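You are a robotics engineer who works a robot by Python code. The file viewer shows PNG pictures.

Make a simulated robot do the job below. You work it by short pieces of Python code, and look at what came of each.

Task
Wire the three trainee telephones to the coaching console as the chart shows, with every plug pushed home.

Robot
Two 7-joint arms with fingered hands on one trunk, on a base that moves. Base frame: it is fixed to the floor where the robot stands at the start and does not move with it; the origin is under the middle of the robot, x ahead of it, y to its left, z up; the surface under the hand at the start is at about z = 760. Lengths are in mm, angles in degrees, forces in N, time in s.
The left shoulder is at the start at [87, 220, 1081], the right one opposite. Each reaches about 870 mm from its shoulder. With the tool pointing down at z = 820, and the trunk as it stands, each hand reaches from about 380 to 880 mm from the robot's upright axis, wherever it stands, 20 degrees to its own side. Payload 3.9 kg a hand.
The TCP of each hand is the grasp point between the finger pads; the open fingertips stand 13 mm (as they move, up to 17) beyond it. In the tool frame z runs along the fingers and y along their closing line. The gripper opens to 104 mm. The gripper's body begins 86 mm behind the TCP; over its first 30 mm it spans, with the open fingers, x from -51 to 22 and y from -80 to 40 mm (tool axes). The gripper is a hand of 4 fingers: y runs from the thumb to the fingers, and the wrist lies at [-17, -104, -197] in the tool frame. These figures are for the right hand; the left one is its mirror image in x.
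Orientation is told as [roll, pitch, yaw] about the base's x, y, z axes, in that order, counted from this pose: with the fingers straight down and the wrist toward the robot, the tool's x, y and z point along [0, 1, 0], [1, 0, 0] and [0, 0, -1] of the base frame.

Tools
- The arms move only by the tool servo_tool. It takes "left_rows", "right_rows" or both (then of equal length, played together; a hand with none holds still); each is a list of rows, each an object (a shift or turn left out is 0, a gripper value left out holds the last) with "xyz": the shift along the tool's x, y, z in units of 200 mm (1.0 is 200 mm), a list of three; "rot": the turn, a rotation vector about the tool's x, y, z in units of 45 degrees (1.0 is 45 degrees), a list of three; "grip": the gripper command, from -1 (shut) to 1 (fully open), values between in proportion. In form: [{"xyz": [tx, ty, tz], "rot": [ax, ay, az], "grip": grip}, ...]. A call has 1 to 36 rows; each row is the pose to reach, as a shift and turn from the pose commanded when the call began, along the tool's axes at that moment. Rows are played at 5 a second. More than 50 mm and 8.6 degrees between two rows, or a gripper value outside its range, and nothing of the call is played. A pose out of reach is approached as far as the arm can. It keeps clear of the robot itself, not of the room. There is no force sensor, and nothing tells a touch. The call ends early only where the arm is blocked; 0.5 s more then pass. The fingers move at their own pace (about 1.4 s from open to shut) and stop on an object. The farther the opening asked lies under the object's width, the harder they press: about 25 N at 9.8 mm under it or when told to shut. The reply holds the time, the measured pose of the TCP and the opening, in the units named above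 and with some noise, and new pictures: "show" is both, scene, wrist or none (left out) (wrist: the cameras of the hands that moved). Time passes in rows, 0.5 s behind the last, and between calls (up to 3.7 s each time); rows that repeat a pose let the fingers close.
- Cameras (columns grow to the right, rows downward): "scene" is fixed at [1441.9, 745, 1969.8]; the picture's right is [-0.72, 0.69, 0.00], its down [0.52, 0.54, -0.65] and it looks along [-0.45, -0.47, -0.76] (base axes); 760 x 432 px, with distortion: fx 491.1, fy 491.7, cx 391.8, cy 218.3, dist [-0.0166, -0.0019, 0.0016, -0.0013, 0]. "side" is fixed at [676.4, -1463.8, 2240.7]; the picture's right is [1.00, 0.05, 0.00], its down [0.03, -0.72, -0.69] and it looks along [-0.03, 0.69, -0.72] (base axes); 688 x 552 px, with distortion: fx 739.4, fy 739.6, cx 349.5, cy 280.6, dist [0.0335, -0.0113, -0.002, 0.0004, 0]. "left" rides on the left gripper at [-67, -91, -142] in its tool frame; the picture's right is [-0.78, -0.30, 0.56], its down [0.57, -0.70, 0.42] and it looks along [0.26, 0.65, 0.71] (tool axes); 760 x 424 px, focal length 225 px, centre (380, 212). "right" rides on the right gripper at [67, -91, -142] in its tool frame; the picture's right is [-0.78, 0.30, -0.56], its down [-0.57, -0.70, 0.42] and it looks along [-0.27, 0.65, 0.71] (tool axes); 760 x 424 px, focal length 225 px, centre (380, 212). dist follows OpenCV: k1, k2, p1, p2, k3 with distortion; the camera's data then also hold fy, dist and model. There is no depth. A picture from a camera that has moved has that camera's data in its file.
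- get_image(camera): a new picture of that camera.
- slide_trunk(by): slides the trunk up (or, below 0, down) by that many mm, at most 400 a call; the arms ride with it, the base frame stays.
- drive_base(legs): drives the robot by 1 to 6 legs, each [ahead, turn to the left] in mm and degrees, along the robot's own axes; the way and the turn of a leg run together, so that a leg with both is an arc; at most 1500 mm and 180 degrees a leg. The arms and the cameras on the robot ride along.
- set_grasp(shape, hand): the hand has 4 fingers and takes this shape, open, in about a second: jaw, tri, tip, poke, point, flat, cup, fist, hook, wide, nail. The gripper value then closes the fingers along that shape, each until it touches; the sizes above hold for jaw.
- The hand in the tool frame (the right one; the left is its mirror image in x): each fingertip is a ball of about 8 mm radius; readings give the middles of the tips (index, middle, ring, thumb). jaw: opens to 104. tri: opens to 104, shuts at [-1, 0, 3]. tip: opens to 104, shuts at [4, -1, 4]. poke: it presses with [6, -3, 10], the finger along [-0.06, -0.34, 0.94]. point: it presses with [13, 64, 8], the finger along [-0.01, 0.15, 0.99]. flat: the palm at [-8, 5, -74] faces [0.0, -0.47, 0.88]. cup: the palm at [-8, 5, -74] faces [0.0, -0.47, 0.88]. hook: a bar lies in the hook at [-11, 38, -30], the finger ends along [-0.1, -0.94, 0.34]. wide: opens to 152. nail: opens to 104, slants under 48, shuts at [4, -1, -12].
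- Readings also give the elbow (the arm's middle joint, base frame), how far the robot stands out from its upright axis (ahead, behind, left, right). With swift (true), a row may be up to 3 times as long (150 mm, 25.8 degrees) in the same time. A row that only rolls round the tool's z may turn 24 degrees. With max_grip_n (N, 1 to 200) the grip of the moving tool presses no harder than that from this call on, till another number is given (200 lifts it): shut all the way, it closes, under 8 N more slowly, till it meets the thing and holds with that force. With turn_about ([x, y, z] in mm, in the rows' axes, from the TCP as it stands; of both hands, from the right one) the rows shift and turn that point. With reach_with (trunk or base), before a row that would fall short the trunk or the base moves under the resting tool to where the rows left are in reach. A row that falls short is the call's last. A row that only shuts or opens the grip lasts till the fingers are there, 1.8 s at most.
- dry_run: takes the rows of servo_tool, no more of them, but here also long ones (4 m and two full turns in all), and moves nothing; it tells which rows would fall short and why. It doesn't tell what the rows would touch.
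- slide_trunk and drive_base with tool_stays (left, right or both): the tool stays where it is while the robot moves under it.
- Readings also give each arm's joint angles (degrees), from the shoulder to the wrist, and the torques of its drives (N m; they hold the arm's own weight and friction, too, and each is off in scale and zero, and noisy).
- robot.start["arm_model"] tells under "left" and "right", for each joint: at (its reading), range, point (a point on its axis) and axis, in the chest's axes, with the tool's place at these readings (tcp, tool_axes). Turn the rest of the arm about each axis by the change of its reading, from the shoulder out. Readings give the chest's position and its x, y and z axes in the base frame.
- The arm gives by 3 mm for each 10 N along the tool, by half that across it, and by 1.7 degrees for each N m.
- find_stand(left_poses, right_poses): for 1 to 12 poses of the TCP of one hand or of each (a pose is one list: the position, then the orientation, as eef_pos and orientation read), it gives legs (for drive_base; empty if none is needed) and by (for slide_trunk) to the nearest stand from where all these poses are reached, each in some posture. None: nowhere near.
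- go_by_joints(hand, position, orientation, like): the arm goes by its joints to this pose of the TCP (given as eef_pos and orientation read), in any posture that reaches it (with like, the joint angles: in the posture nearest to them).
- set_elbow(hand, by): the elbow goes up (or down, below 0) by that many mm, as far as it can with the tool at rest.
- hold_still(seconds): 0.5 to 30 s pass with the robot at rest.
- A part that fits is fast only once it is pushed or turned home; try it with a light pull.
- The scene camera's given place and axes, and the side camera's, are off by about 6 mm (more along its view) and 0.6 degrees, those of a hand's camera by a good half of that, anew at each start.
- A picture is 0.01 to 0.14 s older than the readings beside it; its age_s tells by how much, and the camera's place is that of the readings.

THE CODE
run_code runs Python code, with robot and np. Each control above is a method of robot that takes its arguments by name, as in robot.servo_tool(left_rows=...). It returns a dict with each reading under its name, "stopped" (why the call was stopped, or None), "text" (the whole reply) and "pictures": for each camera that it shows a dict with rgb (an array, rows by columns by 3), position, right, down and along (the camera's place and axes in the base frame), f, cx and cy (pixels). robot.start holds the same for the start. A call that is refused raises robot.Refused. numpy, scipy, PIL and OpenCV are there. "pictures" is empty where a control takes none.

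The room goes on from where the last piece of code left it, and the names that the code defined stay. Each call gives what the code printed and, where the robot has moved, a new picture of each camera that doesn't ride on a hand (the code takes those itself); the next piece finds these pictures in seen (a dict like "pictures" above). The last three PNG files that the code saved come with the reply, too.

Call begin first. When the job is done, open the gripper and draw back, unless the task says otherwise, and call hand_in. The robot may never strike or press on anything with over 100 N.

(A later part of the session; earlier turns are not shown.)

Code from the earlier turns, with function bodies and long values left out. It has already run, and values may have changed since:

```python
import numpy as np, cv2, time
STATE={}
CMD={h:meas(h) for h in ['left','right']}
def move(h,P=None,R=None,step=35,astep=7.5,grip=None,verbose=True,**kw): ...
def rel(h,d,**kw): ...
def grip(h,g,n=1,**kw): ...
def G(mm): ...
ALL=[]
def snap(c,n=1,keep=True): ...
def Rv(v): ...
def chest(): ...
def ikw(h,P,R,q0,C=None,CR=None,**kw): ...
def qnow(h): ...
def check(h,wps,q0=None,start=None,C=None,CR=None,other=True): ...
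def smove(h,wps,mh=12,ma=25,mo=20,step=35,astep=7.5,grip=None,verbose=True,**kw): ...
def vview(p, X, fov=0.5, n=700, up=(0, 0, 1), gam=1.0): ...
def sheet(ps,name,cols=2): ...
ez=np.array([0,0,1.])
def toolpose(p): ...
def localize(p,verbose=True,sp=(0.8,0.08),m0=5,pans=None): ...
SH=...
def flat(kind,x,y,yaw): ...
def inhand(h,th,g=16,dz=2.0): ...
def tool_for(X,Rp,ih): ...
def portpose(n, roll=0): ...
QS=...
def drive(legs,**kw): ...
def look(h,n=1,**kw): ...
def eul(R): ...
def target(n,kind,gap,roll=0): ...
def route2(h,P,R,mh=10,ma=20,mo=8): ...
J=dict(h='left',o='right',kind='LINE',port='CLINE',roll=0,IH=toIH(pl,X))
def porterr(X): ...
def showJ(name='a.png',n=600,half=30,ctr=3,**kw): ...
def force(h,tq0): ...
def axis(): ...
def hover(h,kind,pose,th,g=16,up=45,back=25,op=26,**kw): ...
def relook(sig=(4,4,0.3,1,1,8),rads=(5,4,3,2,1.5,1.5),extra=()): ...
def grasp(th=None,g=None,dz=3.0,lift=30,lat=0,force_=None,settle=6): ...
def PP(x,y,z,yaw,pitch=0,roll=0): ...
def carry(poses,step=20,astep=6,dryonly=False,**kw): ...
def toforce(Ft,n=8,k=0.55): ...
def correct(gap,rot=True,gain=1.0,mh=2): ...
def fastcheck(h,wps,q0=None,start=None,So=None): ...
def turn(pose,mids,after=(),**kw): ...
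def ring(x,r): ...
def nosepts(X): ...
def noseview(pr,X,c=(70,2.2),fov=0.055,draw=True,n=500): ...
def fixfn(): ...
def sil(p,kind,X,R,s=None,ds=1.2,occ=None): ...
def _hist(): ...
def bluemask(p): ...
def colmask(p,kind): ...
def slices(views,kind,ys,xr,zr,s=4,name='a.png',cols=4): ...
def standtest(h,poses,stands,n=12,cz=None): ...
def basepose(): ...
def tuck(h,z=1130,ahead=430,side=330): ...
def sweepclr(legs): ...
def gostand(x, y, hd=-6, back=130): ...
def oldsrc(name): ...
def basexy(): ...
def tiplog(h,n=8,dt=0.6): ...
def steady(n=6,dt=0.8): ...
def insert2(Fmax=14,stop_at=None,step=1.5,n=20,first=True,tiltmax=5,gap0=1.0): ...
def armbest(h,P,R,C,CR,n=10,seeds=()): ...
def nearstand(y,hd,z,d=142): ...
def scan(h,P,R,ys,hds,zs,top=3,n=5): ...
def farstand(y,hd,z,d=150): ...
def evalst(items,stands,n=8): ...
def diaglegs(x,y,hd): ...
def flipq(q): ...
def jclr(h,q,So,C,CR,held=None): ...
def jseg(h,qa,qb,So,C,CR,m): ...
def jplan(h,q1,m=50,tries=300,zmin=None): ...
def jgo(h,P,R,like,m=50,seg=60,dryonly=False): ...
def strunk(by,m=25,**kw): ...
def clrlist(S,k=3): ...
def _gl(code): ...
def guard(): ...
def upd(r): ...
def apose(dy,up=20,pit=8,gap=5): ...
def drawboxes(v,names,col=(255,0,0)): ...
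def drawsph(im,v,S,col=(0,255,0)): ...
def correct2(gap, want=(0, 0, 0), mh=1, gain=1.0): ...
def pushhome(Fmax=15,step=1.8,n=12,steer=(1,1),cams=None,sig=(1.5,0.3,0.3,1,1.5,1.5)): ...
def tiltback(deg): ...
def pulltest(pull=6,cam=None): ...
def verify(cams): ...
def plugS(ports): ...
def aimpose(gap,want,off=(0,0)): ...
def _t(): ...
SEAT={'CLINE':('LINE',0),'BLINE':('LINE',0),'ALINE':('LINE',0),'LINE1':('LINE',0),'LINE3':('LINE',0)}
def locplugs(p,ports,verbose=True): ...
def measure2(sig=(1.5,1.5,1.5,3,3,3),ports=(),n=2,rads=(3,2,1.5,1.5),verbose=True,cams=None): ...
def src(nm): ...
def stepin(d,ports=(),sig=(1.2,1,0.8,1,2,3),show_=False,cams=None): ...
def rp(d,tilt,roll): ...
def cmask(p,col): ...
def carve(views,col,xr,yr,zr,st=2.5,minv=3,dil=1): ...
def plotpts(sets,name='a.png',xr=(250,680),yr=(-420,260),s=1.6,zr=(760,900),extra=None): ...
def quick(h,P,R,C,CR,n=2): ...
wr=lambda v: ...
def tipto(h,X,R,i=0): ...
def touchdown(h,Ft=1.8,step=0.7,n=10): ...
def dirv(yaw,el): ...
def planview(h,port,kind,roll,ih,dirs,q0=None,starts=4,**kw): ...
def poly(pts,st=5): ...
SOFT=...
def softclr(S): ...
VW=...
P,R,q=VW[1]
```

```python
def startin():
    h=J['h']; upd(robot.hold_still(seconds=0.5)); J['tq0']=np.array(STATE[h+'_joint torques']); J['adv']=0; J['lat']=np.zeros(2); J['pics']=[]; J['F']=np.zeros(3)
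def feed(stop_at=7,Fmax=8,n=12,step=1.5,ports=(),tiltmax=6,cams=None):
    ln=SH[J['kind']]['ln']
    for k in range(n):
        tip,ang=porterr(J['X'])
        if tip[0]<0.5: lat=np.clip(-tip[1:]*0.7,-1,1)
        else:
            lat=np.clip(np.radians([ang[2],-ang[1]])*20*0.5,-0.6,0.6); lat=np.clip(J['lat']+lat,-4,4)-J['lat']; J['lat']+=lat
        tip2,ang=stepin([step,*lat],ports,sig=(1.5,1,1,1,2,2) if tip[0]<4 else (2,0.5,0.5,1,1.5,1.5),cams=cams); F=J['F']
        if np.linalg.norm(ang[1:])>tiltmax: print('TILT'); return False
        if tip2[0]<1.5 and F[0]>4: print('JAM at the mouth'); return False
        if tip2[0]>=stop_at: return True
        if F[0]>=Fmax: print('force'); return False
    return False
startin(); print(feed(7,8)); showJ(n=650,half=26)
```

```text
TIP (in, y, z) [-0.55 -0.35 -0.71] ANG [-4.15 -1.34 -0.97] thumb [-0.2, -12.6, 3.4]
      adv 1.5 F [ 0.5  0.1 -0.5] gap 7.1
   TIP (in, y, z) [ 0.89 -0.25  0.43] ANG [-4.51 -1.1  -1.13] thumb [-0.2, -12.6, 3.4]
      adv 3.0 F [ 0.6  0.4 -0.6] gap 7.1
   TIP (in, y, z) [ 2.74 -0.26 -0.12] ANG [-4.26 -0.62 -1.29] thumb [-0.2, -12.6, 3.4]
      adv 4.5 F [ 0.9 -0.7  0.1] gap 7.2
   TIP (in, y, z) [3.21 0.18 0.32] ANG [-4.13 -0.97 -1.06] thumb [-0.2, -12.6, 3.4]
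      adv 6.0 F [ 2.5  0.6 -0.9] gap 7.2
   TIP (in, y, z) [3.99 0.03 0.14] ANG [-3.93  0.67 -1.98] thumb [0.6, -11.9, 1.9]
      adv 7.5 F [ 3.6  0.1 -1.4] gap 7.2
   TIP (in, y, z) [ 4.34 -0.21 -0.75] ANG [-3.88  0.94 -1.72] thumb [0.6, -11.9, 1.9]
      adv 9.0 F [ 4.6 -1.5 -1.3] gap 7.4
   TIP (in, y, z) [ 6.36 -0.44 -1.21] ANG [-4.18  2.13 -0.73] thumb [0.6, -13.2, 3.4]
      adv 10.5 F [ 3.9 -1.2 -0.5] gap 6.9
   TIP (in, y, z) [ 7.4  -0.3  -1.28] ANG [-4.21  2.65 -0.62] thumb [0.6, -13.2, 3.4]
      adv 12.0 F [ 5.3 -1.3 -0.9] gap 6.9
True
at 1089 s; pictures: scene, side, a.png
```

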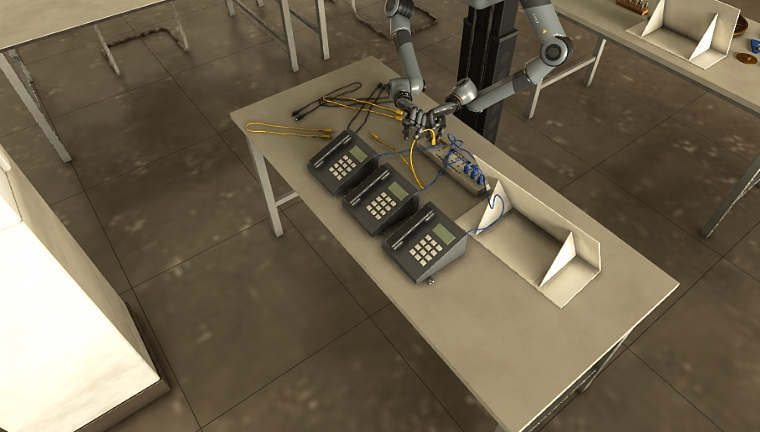

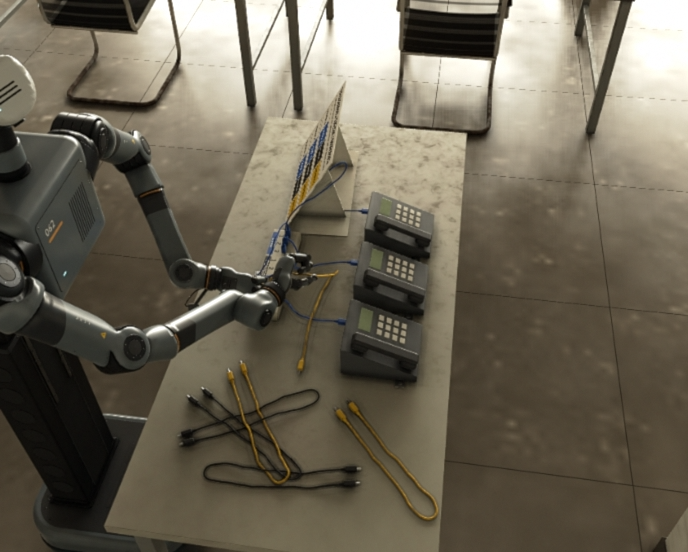

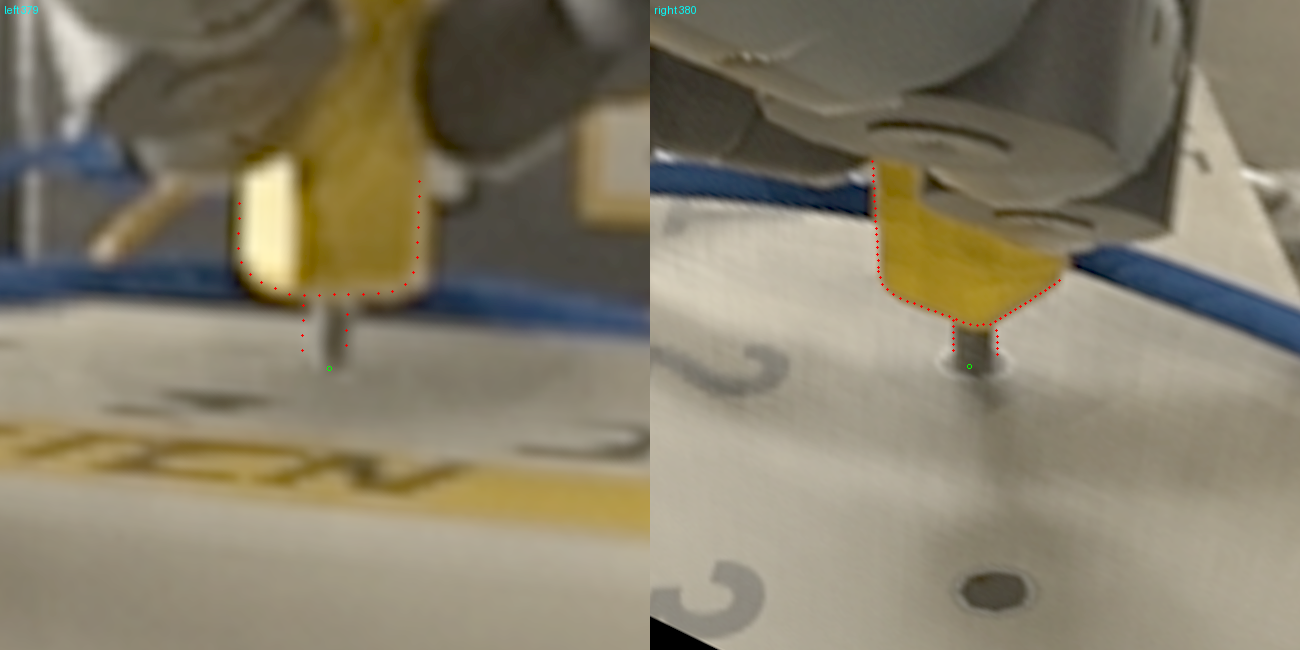

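```python
grip('left',-1,2,max_grip_n=19)
print(feed(13.2,14.5,n=9)); showJ(n=650,half=26)
```

```text
TIP (in, y, z) [ 7.84 -0.1  -1.19] ANG [-4.21  1.81 -1.46] thumb [-0.3, -11.6, 1.7]
      adv 13.5 F [ 6.6 -1.1 -1.2] gap 6.7
   TIP (in, y, z) [ 8.29 -0.22 -1.08] ANG [-4.25  2.   -1.23] thumb [-0.3, -11.6, 1.7]
      adv 15.0 F [ 8.4 -0.6 -2.2] gap 6.7
   TIP (in, y, z) [ 8.65 -0.06 -1.08] ANG [-4.29  2.47 -0.96] thumb [0.4, -12.8, 1.5]
      adv 16.5 F [10.1 -0.4 -2.4] gap 7.2
   TIP (in, y, z) [ 9.23 -0.16 -0.77] ANG [-4.21  1.66 -0.37] thumb [0.4, -12.8, 1.5]
      adv 18.0 F [10.1 -1.2 -2.1] gap 7.3
   TIP (in, y, z) [ 9.3  -0.   -0.64] ANG [-4.24  1.1  -0.55] thumb [0.4, -12.8, 1.5]
      adv 19.5 F [12.  -0.5 -2.9] gap 7.3
   TIP (in, y, z) [12.86  0.61 -0.27] ANG [-4.6   0.28  1.12] thumb [-1.4, -13.1, 3.1]
      adv 21.0 F [ 9.4 -0.9 -1.7] gap 7.4
   TIP (in, y, z) [13.37  0.64 -0.18] ANG [-4.76 -0.61  1.14] thumb [-0.5, -13.3, 3.6]
      adv 22.5 F [12.4  0.6 -1.7] gap 7.4
True
at 1098 s; pictures: scene, side, a.png
```

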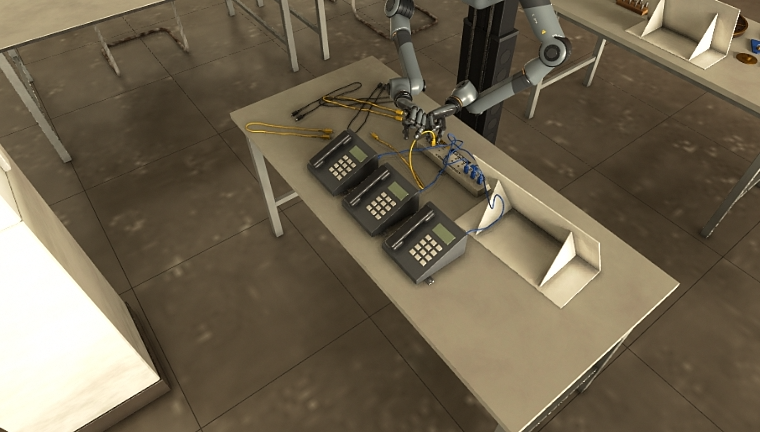

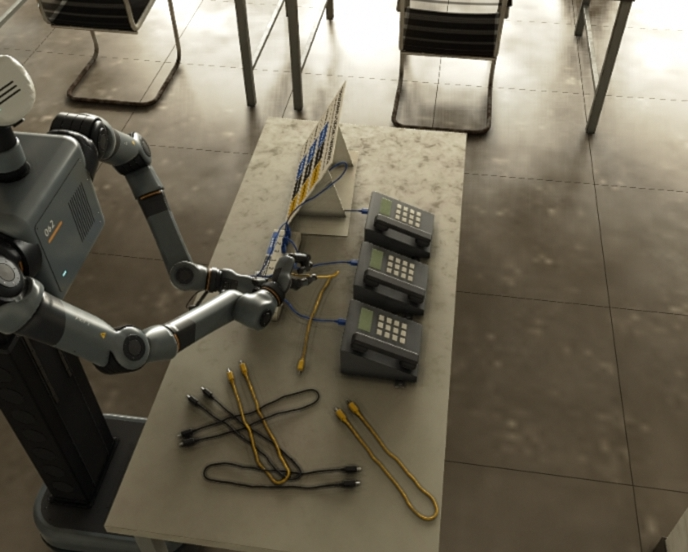

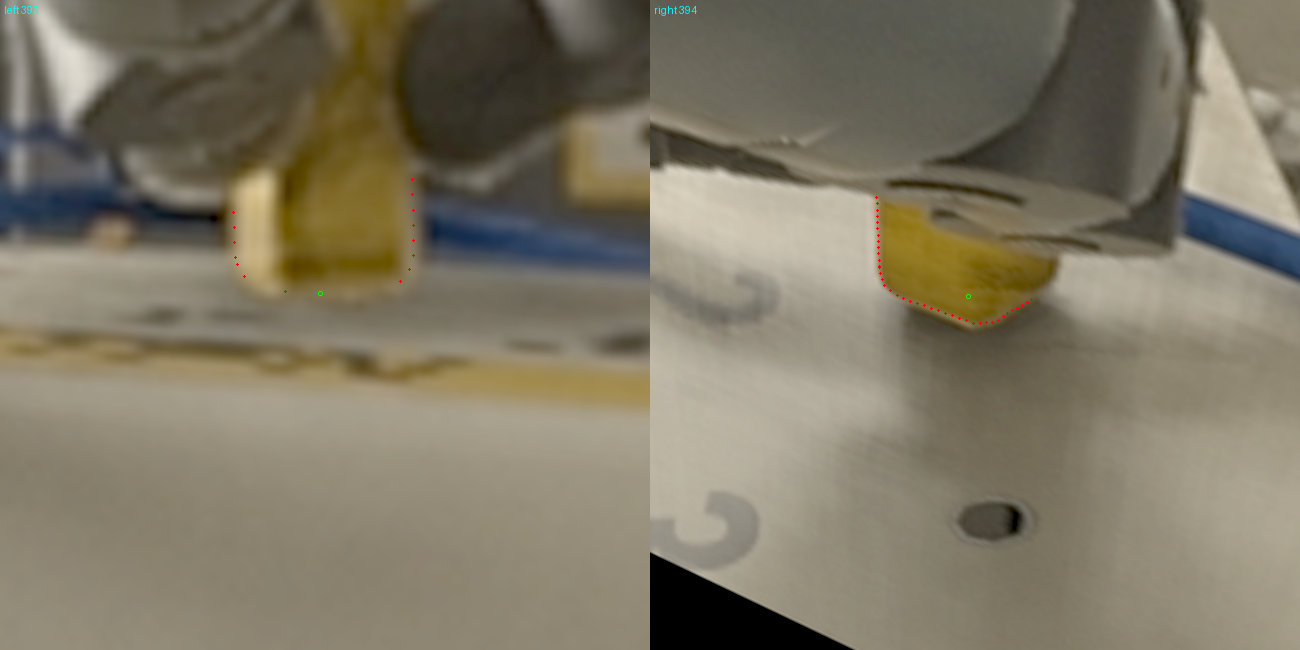

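```python
def release(op=26,away=(10,35),mo=5):
    h=J['h']; Rp=axis(); grip(h,G(op),2); w=[(CMD[h][0]-Rp[:,0]*away[0]+Rp[:,2]*away[1],CMD[h][1])]; c=check(h,w); print('away',c['hand'],c['other'])
    if c['other']<mo: raise RuntimeError('other')
    move(h,*w[0],step=6,verbose=False)
stepin([1.2,0,0],sig=(1,0.4,0.4,1,1,1))
a,b=pulltest(6)
release(); verify(('left','right')); SEAT[J['port']]=(J['kind'],J['roll'])
```

```text
TIP (in, y, z) [13.55  0.68 -0.32] ANG [-4.78 -0.37  1.28] thumb [-0.5, -13.3, 3.6]
      adv 23.7 F [14.8  0.7 -2.3] gap 7.4
pull [-5.9  0.1 -2. ] moved (np.float64(-2.5), 0.99)
away (14.8, 8, 'console') 18
fit LISTEN [(399, 24, 42), (400, 52, 79)] dx [-0.54 -0.03  0.21 -3.79 -1.35  0.29] sd [0.09 0.11 0.13 1.94 0.61 0.51] {}
SEATED gap -1.05 (array([12.75,  0.12,  0.82]), array([-3.79, -1.35,  0.29]))
at 1111 s; pictures: scene, side, a.png
```

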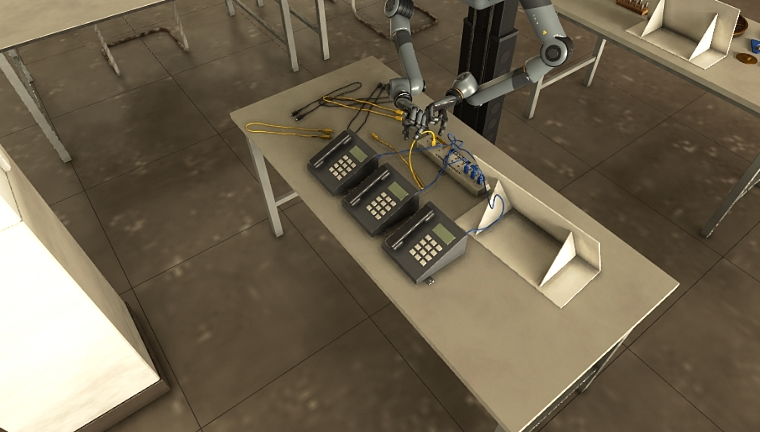

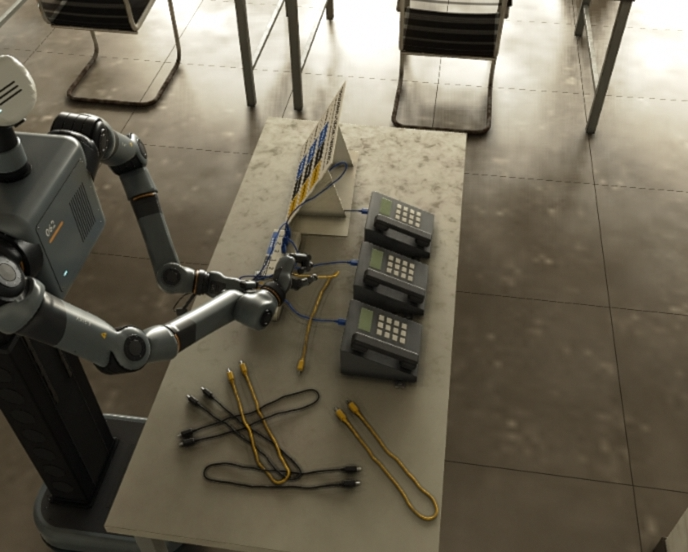

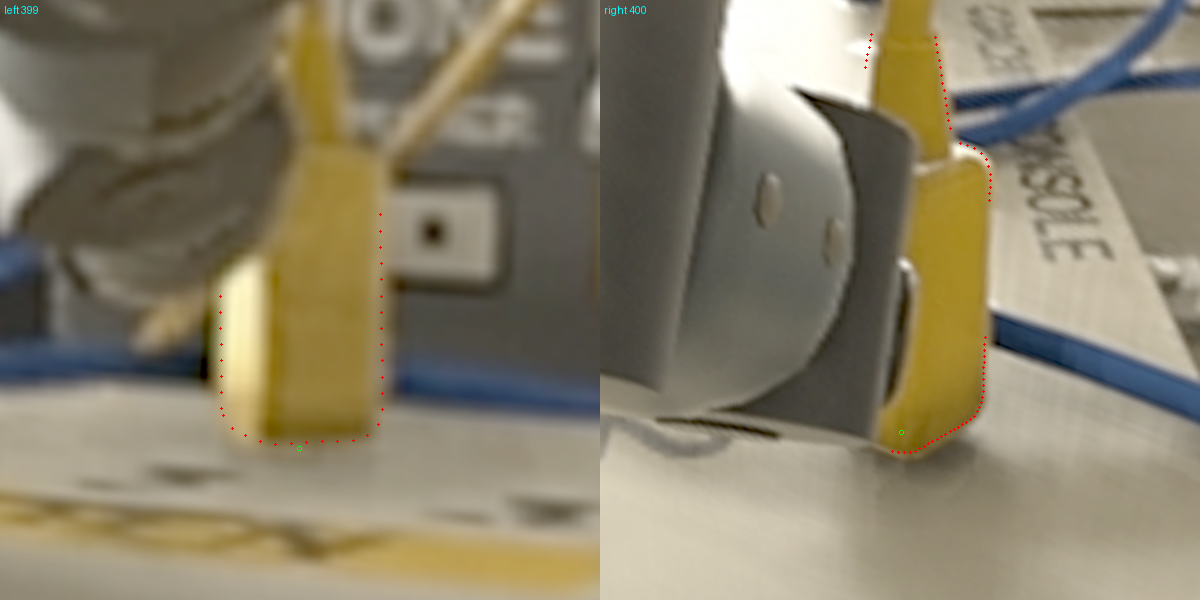

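```python
Xp,Rp=portpose('LISTEN2',45); byid={p['id']:p for p in ALL}
ids=[396,a['id'],b['id'],400]; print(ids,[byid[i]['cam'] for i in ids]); src('track')
ps=[]
for i in ids:
    p=dict(byid[i]); q=byid[396]
    for k in ('position','right','down','along'): p[k]=q[k]
    v=vview(p,Xp+ez*3,0.09,380,gam=0.7); im=v['rgb'].copy(); im[::38,::4]=[255,0,0]; ps.append(im)
sheet(ps,'a.png',4)
```

```text
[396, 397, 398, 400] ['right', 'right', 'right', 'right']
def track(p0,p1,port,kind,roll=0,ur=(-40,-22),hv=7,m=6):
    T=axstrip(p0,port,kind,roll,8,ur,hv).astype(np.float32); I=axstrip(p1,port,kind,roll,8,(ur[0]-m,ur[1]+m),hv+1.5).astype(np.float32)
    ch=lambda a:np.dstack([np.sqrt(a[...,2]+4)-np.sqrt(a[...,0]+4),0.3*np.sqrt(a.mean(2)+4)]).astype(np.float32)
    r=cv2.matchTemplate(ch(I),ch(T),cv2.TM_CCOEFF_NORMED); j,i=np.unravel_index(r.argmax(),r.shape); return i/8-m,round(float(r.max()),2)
at 1111 s; pictures: a.png
```

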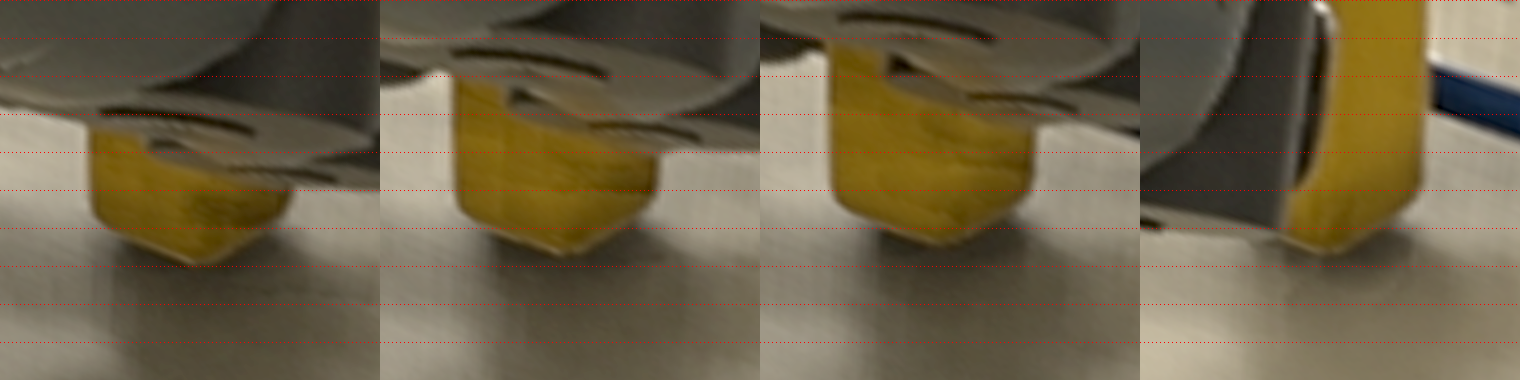

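```python
h='left'; Rp=axis(); move(h,CMD[h][0]+Rp[:,0]*10-Rp[:,2]*35,step=6,verbose=False); upd(robot.hold_still(seconds=0.5))
J['tq0']=np.array(STATE[h+'_joint torques']); grip(h,-1,3,max_grip_n=17); upd(robot.hold_still(seconds=0.5)); print(STATE['left_finger_gap'],(Rp.T@force(h,J['tq0'])).round(1))
print(toforce(12.5,n=10).round(1)); upd(robot.hold_still(seconds=0.5)); p1=localize(snap('right'),False)
print(toforce(1.5).round(1)); grip(h,G(26),2); upd(robot.hold_still(seconds=0.5)); p2=localize(snap('right'),False)
move(h,CMD[h][0]-Rp[:,0]*10+Rp[:,2]*35,step=6,verbose=False); verify(('left','right')); p3=J['vs'][1]
def cmp(pics,X,name='b.png',fov=0.09):
    ps=[]
    for p in pics:
        v=vview(p,X,fov,380,gam=0.7); im=v['rgb'].copy(); im[::38,::4]=[255,0,0]; ps.append(im)
    sheet(ps,name,4)
cmp([byid[396],p1,p2,p3],Xp+ez*3)
```

```text
6.1 [-1.   1.2 -0.8]
[11.7  4.3 -1.5]
[ 1.8 -0.   0. ]
fit LISTEN [(403, 23, 43), (404, 75, 110)] dx [-0.24 -0.23  0.01 -4.03 -1.54  0.29] sd [0.1  0.1  0.13 1.96 0.59 0.51] {}
SEATED gap -0.74 (array([13.05, -0.08,  0.7 ]), array([-4.03, -1.54,  0.29]))
at 1124 s; pictures: scene, side, a.png, b.png
```

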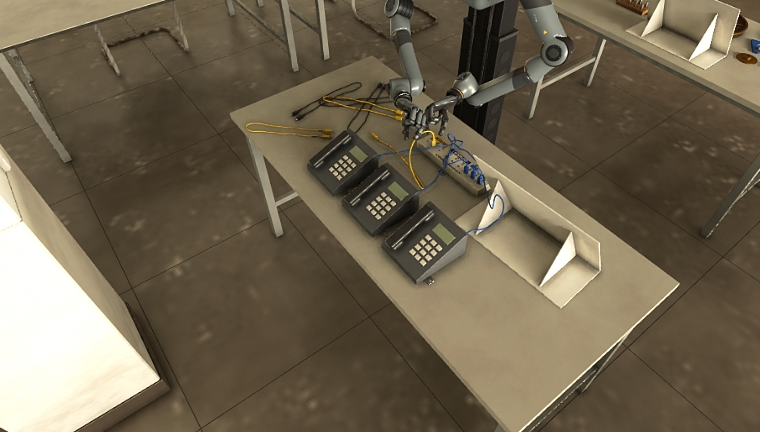

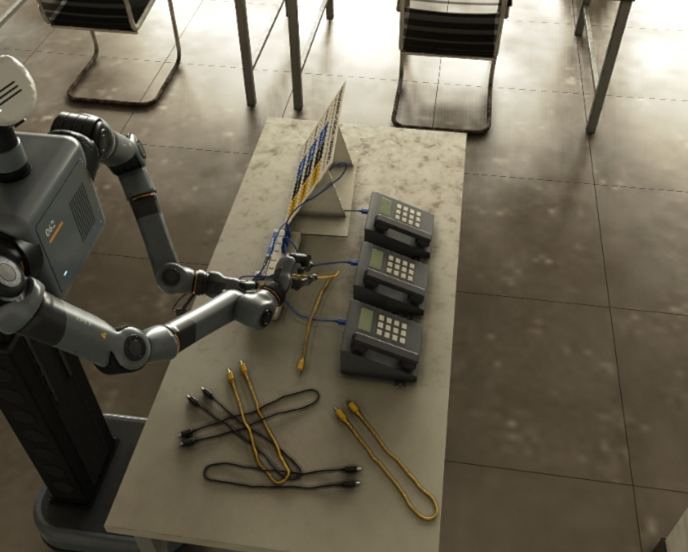

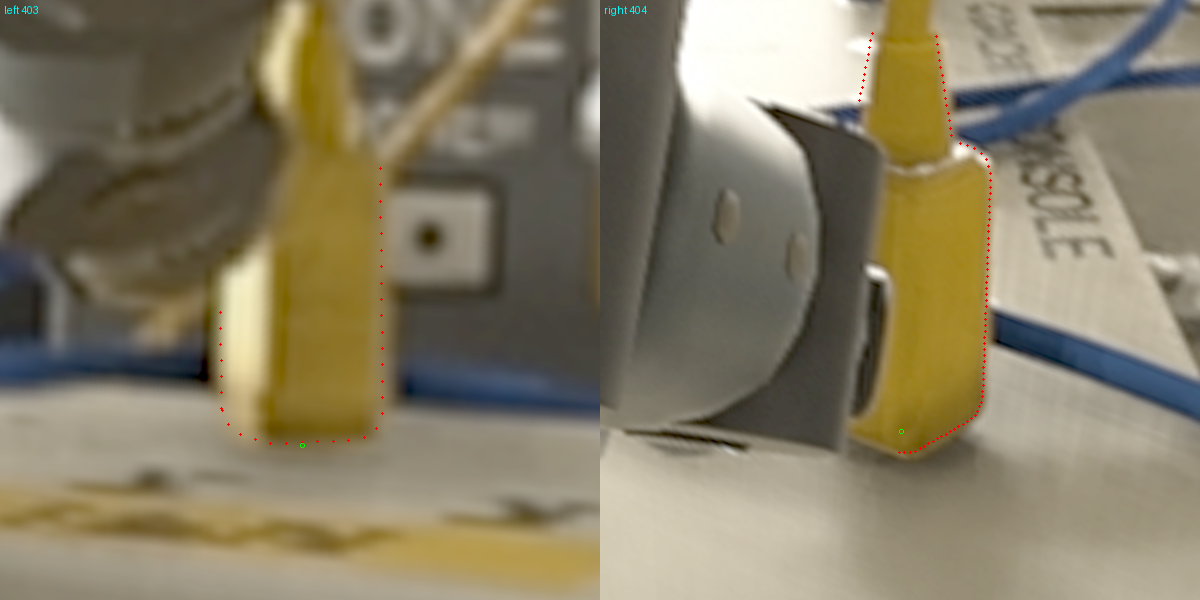

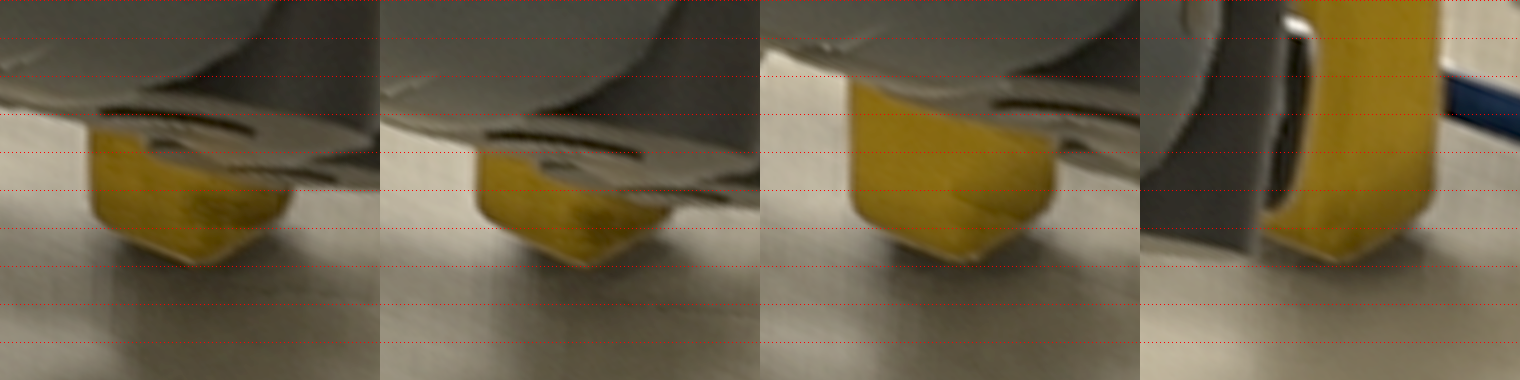

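```python
def addsoft(n,pts): SOFT[n]=poly(pts)
P,R=CMD['right']; w=[(P+np.array([-10,-60,40]),R),(P+np.array([-40,-260,130]),R),(P+np.array([-40,-420,160]),R)]; print(check('right',w))
smove('right',w,mo=10,verbose=False)
P,R=CMD['left']; pB=flat('LISTEN',501,-351,-95); Pg,Rg=tool_for(*pB,inhand('left',33,17,2.8))
w=[(P+np.array([0,-25,50]),R),(Pg+np.array([-50,20,110]),Rg)]; print(check('left',w)); smove('left',w,verbose=False)
drive([[55,0]])
hover('left','LISTEN',pB,33,g=17,up=40,back=28,op=28)
```

```text
{'hand': (92.5, 37, 'table'), 'arm': (148.5, 9, 'table'), 'marg': 23, 'ikerr': np.float64(0.0), 'other': 27, 'self': 60, 'q': array([ 31.,  78., -66., 111.,  28.,  35., -12.])}
{'hand': (35.1, 8, 'bLISTEN2'), 'arm': (135.6, 9, 'table'), 'marg': 25, 'ikerr': np.float64(0.0), 'other': 218, 'self': 39, 'q': array([ -2.,  35., -35., 115.,  12., -52.,  75.])}
drive None [3.3, -373.0, -5.6] [2.9, -376.1, 1303.3]
loc 405 left {'B': 15, 'C': 17} out 1 med 0.12 d [-0.18  0.08 -0.35  0.05 -0.01  0.04]
fit LISTEN [(405, 79, 89)] dx [-0.59  1.19  0.   -0.05 -0.08 -1.93] sd [0.16 0.12 0.3  0.87 0.96 0.49] {}
plug [ 501.83 -350.47  767.07] [ -0.05  -0.08 -96.93] q [ -3.8  32.4 -36.9 103.6  10.2 -40.5  72.7]
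at 1135 s; pictures: scene, side, a.png
```

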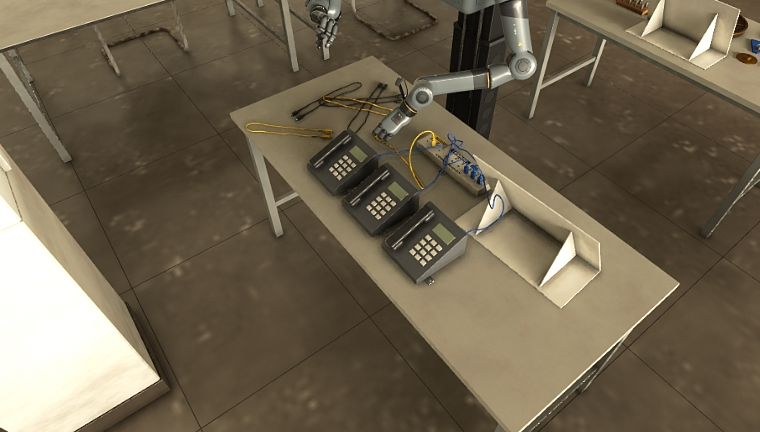

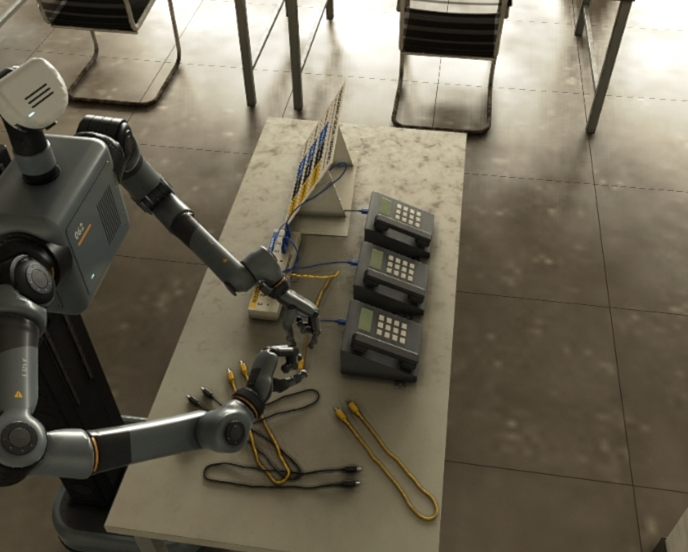

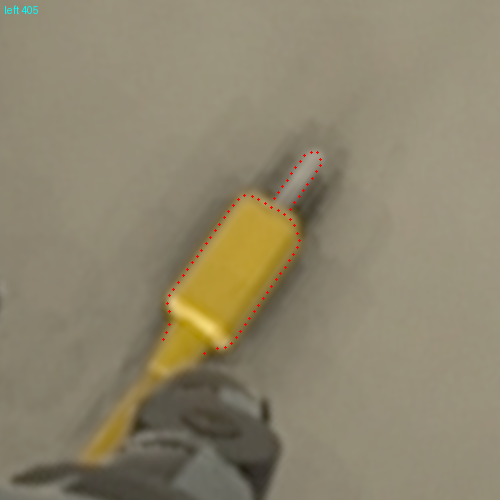

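```python
grasp(30,17,dz=3.0,lift=32,force_=15,settle=2)
J.update(port='CLISTEN',roll=0); Xp,Rp=portpose('CLISTEN',0)
path=[PP(525,-345,806,-65),PP(552,-325,804,-30),target('CLISTEN','LISTEN',18,0)]
carry(path,dryonly=True)
```

```text
down: off [ 0.51 -0.05  0.46] perr [1.33 0.29 1.72] F [ 1.  -1.  -5.3]
closed 4.9 [ -6.3   8.4   3.8   0.7 -12.3   2.9]
fit LISTEN [(407, 41, 80)] dx [ -0.37  -2.85  -0.63   4.85   1.63 -14.35] sd [0.16 0.37 0.88 2.6  2.27 0.89] {}
held 3.5 [ -8.1   9.6   4.1   3.1 -11.9   3.1] tips in plug [array([-18.1,  13.1,   2.6]), array([-16.2, -11.1,   2.5])] [   4.67    2.23 -111.14]
{'hand': (31.4, 0, 'table'), 'arm': (111.4, 9, 'bLISTEN2'), 'marg': 4, 'ikerr': np.float64(0.0), 'other': 91, 'self': -68, 'q': array([ 15., -19., -15.,  59., -49., -89., 162.])} True
at 1144 s; pictures: scene, side, a.png
```

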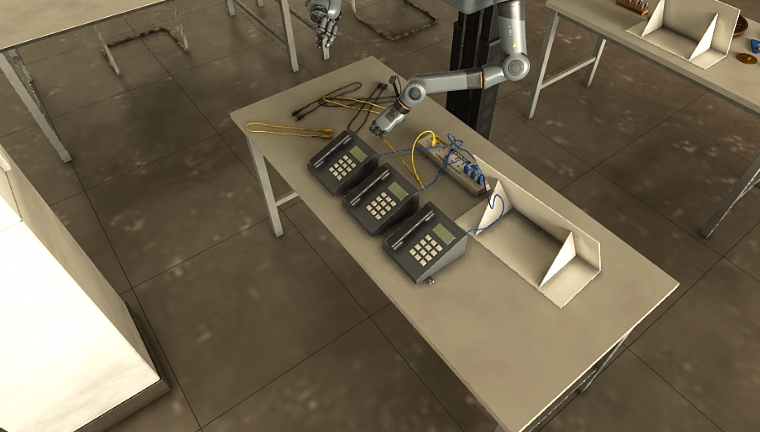

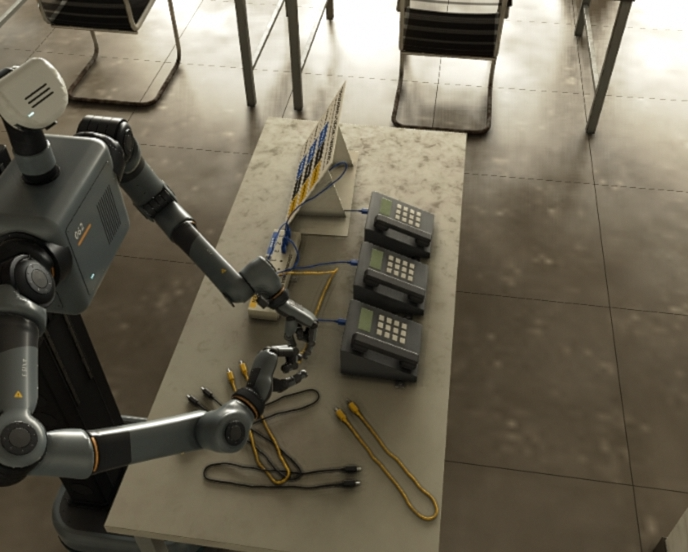

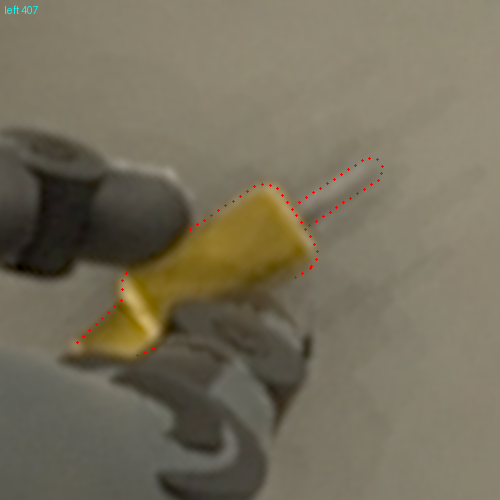

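```python
steady(5); print(STATE['left_finger_gap'],np.array(STATE['left_fingertips'])[[0,3]].ravel())
```

```text
[[0.0, -0.0, -0.0, 0.3], [0.0, 0.0, -0.0, 0.2], [0.0, 0.0, -0.0, 0.3], [0.0, -0.0, -0.0, 0.2], [0.0, 0.0, -0.0, 0.3]]
3.5 [ -8.1   9.6   4.1   3.1 -11.9   3.1]
at 1148 s; pictures: scene, side
```

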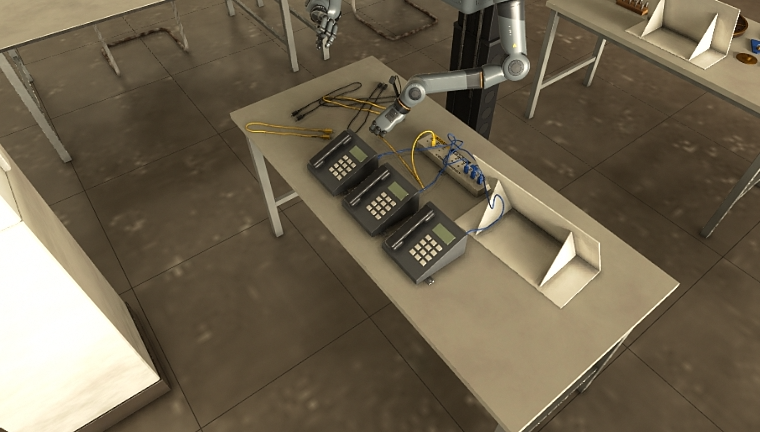

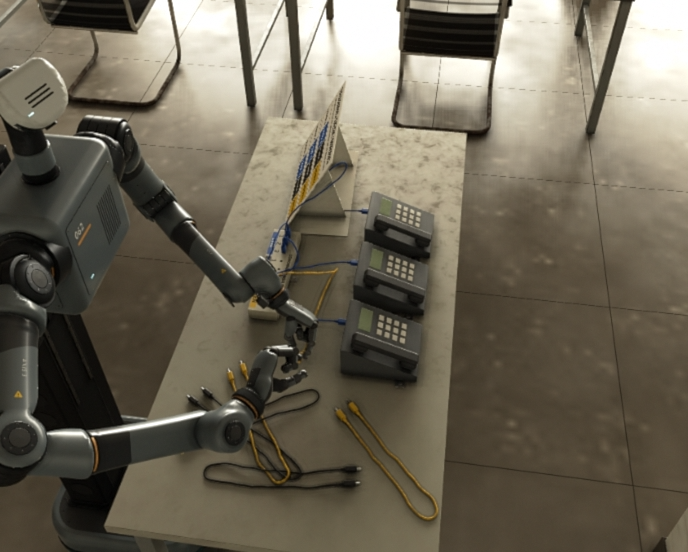

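```python
def putdown(pose=None,op=28,up=35,back=25):
    h=J['h']; X=J['X']; yaw=eul(X[1])[2]
    if pose is None: pose=flat(J['kind'],X[0][0],X[0][1],yaw)
    P,R=tool_for(pose[0]+ez*0.8,pose[1],J['IH'])
    smove(h,[(P+ez*12,R)],mh=1,step=10,astep=4,verbose=False); p=look(h,verbose=False); off=toolpose(p)[0]-CMD[h][0]; tq0=np.array(STATE[h+'_joint torques'])
    move(h,P-off,R,step=3,verbose=False); print('put F',force(h,tq0).round(1)); grip(h,G(op),3); J['pose']=pose
    move(h,CMD[h][0]+ez*15,step=5,verbose=False); move(h,CMD[h][0]+ez*(up-15)-pose[1][:,0]*back,step=12,verbose=False)
putdown(flat('LISTEN',512,-349,-85)); relook()
```

```text
put F [-0.8  0.   0.2]
loc 409 left {'B': 16, 'C': 26, 'tC': 1} out 1 med 0.09 d [ 0.19 -0.28  0.3  -0.02  0.05 -0.02]
fit LISTEN [(409, 85, 94)] dx [-0.6   0.6   0.06 -0.85  0.59 -9.98] sd [0.15 0.1  0.3  0.84 0.97 0.44] {}
plug [ 510.45 -348.35  767.01] [ -0.9    0.51 -94.98] q [ -8.4  15.2 -31.9 101.1 -12.5 -55.5  91. ]
at 1156 s; pictures: scene, side, a.png
```

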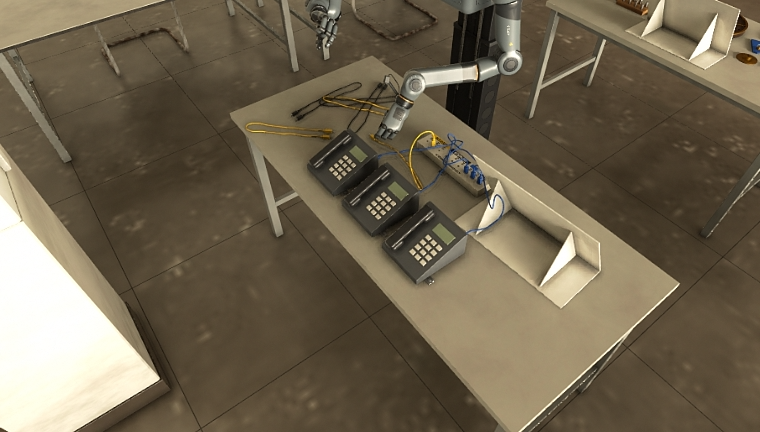

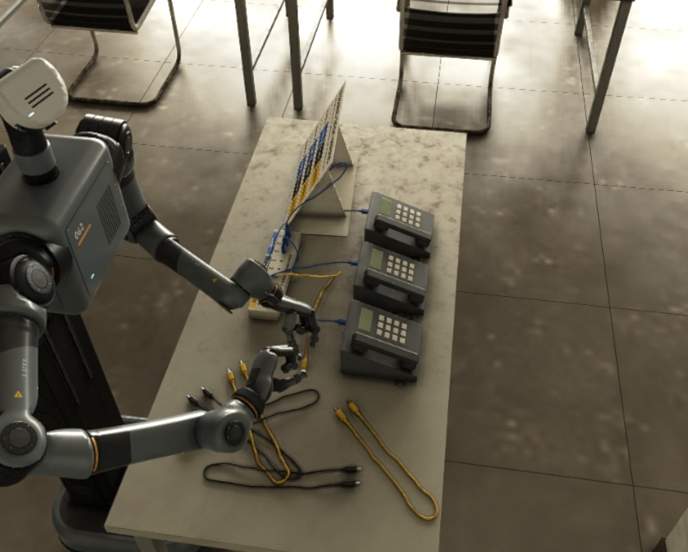

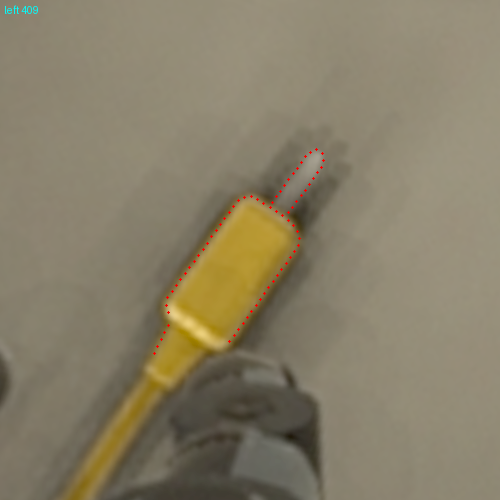

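```python
for th in (20,33):
    ih=inhand('left',th,17,3.3); Pg,Rg=tool_for(*J['pose'],ih)
    path=[tool_for(*p_,ih) for p_ in [PP(525,-345,806,-65),PP(552,-325,804,-30),target('CLISTEN','LISTEN',18,0),target('CLISTEN','LISTEN',-18,0)]]
    for dx,hd,dz in ((0,-5.6,0),(0,-5.6,-100),(0,8,0),(0,8,-100),(25,8,-50)):
        C,CR=chest(); C2=C+[dx,0,dz]; CR2=Rv([0,0,hd]); q0,e=ikw('left',Pg,Rg,qnow('left'),C2,CR2)
        c=check('left',path,q0=q0,start=(Pg,Rg),C=C2,CR=CR2); print(th,(dx,hd,dz),c['marg'],c['self'],c['ikerr'],c['q'],armbest('left',*path[-1],C2,CR2,4,QS))
```

```text
20 (0, -5.6, 0) 9 -45 0.0 [ 26. -14. -18.  49. -38. -91. 147.] (137, 137, [74, 14, -111, 47, -106, 77, -8])
20 (0, -5.6, -100) 6 -26 0.0 [  25.  -12.  -22.   69.  -36. -106.  138.] (120, 133, [85, 26, -108, 66, -103, 85, -5])
20 (0, 8, 0) 2 -44 0.2 [ 46. -21. -42.  23. -14. -84. 157.] (40, 141, [70, -13, -105, 14, -112, 76, -26])
20 (0, 8, -100) 2 -25 0.0 [  36.  -21.  -29.   50.  -32. -101.  142.] (97, 137, [93, 1, -119, 46, -89, 79, -15])
20 (25, 8, -50) 2 -58 0.0 [ 30. -21. -31.  48. -34. -96. 145.] (103, 135, [78, 3, -101, 46, -114, 85, -13])
33 (0, -5.6, 0) 4 -79 0.0 [ 16. -19. -13.  55. -56. -79. 153.] (93, 147, [73, 18, -120, 77, 59, -78, -149])
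33 (0, -5.6, -100) 8 -65 0.0 [ 15. -15. -22.  74. -49. -95. 143.] (118, 143, [82, 28, -105, 75, -117, 86, 10])
33 (0, 8, 0) 2 -74 0.2 [ 30. -21. -32.  36. -41. -79. 162.] (51, 149, [35, -10, -32, 51, 150, 86, -31])
33 (0, 8, -100) 2 -62 0.1 [ 25. -21. -31.  59. -45. -92. 147.] (48, 145, [82, 11, -109, 79, 59, -87, -160])
33 (25, 8, -50) 2 -84 0.0 [ 19. -21. -32.  56. -48. -87. 151.] (65, 145, [77, 8, -113, 77, 57, -85, -156])
at 1156 s; pictures: none, as the robot has not moved
```

```python
def backcheck(h,poses,qend,C=None,CR=None):
    q,e=ikw(h,*poses[-1],np.array(qend,float),C,CR,marg=8); c=check(h,poses[-2::-1],q0=q,start=poses[-1],C=C,CR=CR); return q.round(),c
for th in (25,33):
  for dz in (0,-80):
    C,CR=chest(); C2=C+[0,0,dz]; ih=inhand('left',th,17,3.3)
    poses=[tool_for(*p_,ih) for p_ in [J['pose'],PP(525,-345,806,-65),PP(552,-325,804,-30),target('CLISTEN','LISTEN',18,0),target('CLISTEN','LISTEN',-18,0)]]
    print(th,dz,backcheck('left',poses,[78,20,-108,65,-112,82,0],C2,CR))
```

```text
25 0 (array([  73.,   16., -108.,   51., -114.,   78.,   -1.]), {'hand': (0.8, 0, 'table'), 'arm': (105.4, 9, 'bLISTEN2'), 'marg': 2, 'ikerr': np.float64(3.3), 'other': 89, 'self': 190, 'q': array([  43.,   50.,  -80.,   92., -161.,   38.,  -70.])})
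25 -80 (array([  82.,   25., -106.,   67., -110.,   84.,    1.]), {'hand': (0.8, 0, 'table'), 'arm': (118.6, 9, 'bLISTEN2'), 'marg': 3, 'ikerr': np.float64(0.0), 'other': 61, 'self': 199, 'q': array([  92.,   42., -129.,  105., -161.,   37.,  -20.])})
33 0 (array([  73.,   16., -111.,   56., -119.,   76.,   10.]), {'hand': (0.8, 0, 'table'), 'arm': (76.7, 9, 'bLISTEN2'), 'marg': 2, 'ikerr': np.float64(16.0), 'other': 105, 'self': 109, 'q': array([   5.,   33.,  -30.,   86., -148.,   35., -127.])})
33 -80 (array([  82.,   25., -108.,   71., -116.,   82.,   11.]), {'hand': (0.8, 0, 'table'), 'arm': (86.8, 9, 'bLISTEN2'), 'marg': 2, 'ikerr': np.float64(0.3), 'other': 70, 'self': 186, 'q': array([  70.,   58., -105.,  105., -162.,   32.,  -41.])})
at 1156 s; pictures: none, as the robot has not moved
```

```python
def fwdcheck(h,poses,stands,q0=None):
    for x,y,hd,z in stands:
        C2=np.array([x,y,z],float); CR2=Rv([0,0,hd]); q,e=ikw(h,*poses[0],qnow(h) if q0 is None else np.array(q0,float),C2,CR2,marg=8)
        c=check(h,poses[1:],q0=q,start=poses[0],C=C2,CR=CR2,other=False); print((x,y,hd,z),'e %.0f'%e,q.round().astype(int).tolist(),'marg',c['marg'],'self',c['self'],'ik',c['ikerr'],'arm',c['arm'][::2],c['q'].astype(int).tolist())
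ih=inhand('left',25,17,3.3)
poses=[tool_for(*p_,ih) for p_ in [J['pose'],PP(525,-345,806,-65),PP(552,-325,804,-30),target('CLISTEN','LISTEN',18,0),target('CLISTEN','LISTEN',-18,0)]]
fwdcheck('left',poses,[(3,-376,hd,z) for hd in (-20,-35) for z in (1300,1220)]+[(-5,-520,hd,z) for hd in (-6,-20) for z in (1300,1220)])
```

```text
(3, -376, -20, 1300) e 0 [-15, 30, -29, 103, -5, -43, 80] marg 11 self -51 ik 0.0 arm (110.4, 'bLISTEN2') [11, -10, -7, 70, -46, -90, 145]
(3, -376, -20, 1220) e 0 [-16, 33, -25, 118, 1, -55, 77] marg 11 self -34 ik 0.0 arm (99.6, 'bLISTEN2') [11, -7, -12, 84, -42, -103, 139]
(3, -376, -35, 1300) e 0 [-31, 33, -17, 108, -8, -38, 89] marg 14 self -31 ik 0.0 arm (112.0, 'bLISTEN2') [0, -6, 3, 84, -44, -91, 143]
(3, -376, -35, 1220) e 0 [-35, 37, -12, 124, -1, -49, 85] marg 10 self -7 ik 0.0 arm (104.2, 'table') [0, -2, -2, 97, -40, -104, 138]
(-5, -520, -6, 1300) e 0 [-6, 41, -31, 98, 18, -36, 63] marg 19 self -15 ik 0.0 arm (117.8, 'bLISTEN2') [12, -4, -11, 70, -40, -83, 135]
(-5, -520, -6, 1220) e 0 [-9, 44, -24, 113, 23, -48, 61] marg 17 self 15 ik 0.0 arm (108.7, 'table') [13, 2, -17, 84, -33, -96, 131]
(-5, -520, -20, 1300) e 0 [-24, 46, -19, 103, 14, -30, 73] marg 21 self 2 ik 0.0 arm (119.2, 'bLISTEN2') [2, 0, 1, 82, -39, -84, 133]
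(-5, -520, -20, 1220) e 0 [-30, 50, -10, 118, 21, -40, 69] marg 16 self 42 ik 0.0 arm (105.1, 'table') [1, 7, -6, 97, -31, -98, 130]
at 1156 s; pictures: none, as the robot has not moved
```

```python
rel('left',[0,0,50],verbose=False); strunk(-50); relook()
grasp(24,17,dz=3.7,lift=32,force_=14,settle=2)
J.update(port='CLISTEN',roll=0); path=[PP(528,-345,806,-65),PP(552,-325,804,-30),target('CLISTEN','LISTEN',18,0)]
carry(path+[target('CLISTEN','LISTEN',-24,0)],dryonly=True)
```

```text
trunk None [2.1, -375.6, 1253.8]
loc 410 left {'B': 15, 'C': 26, 'tC': 1} out 1 med 0.09 d [ 0.56 -0.11  0.83 -0.01  0.03  0.05]
fit LISTEN [(410, 84, 95)] dx [ 0.04  0.04  0.05 -0.56  0.41  0.1 ] sd [0.15 0.11 0.3  0.84 0.96 0.45] {}
plug [ 510.51 -348.4   766.97] [ -1.46   0.92 -94.89] q [ -8.1  16.8 -31.7 109.9 -10.1 -63.6  89.2]
down: off [ 0.44 -1.46  0.11] perr [ 1.28  0.25 -0.57] F [ 1.3 -1.1 -3.1]
closed 4.1 [ -6.    6.5   4.2   1.8 -13.3   2. ]
fit LISTEN [(412, 41, 70)] dx [ 0.67 -2.87 -1.26  6.2  -2.03 -2.55] sd [0.19 0.39 0.9  2.14 2.61 1.05] {}
held 3.8 [ -7.1   6.5   4.7   0.1 -14.7   3. ] tips in plug [array([-15.8,  11. ,   3.4]), array([-16. , -11.3,   6.4])] [  6.32  -1.95 -97.6 ]
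{'hand': (-2.1, 8, 'phC'), 'arm': (120.8, 8, 'bLISTEN2'), 'marg': 12, 'ikerr': np.float64(0.0), 'other': 78, 'self': -33, 'q': array([ 24., -11., -20.,  65., -32., -98., 144.])} True
at 1168 s; pictures: scene, side, a.png
```

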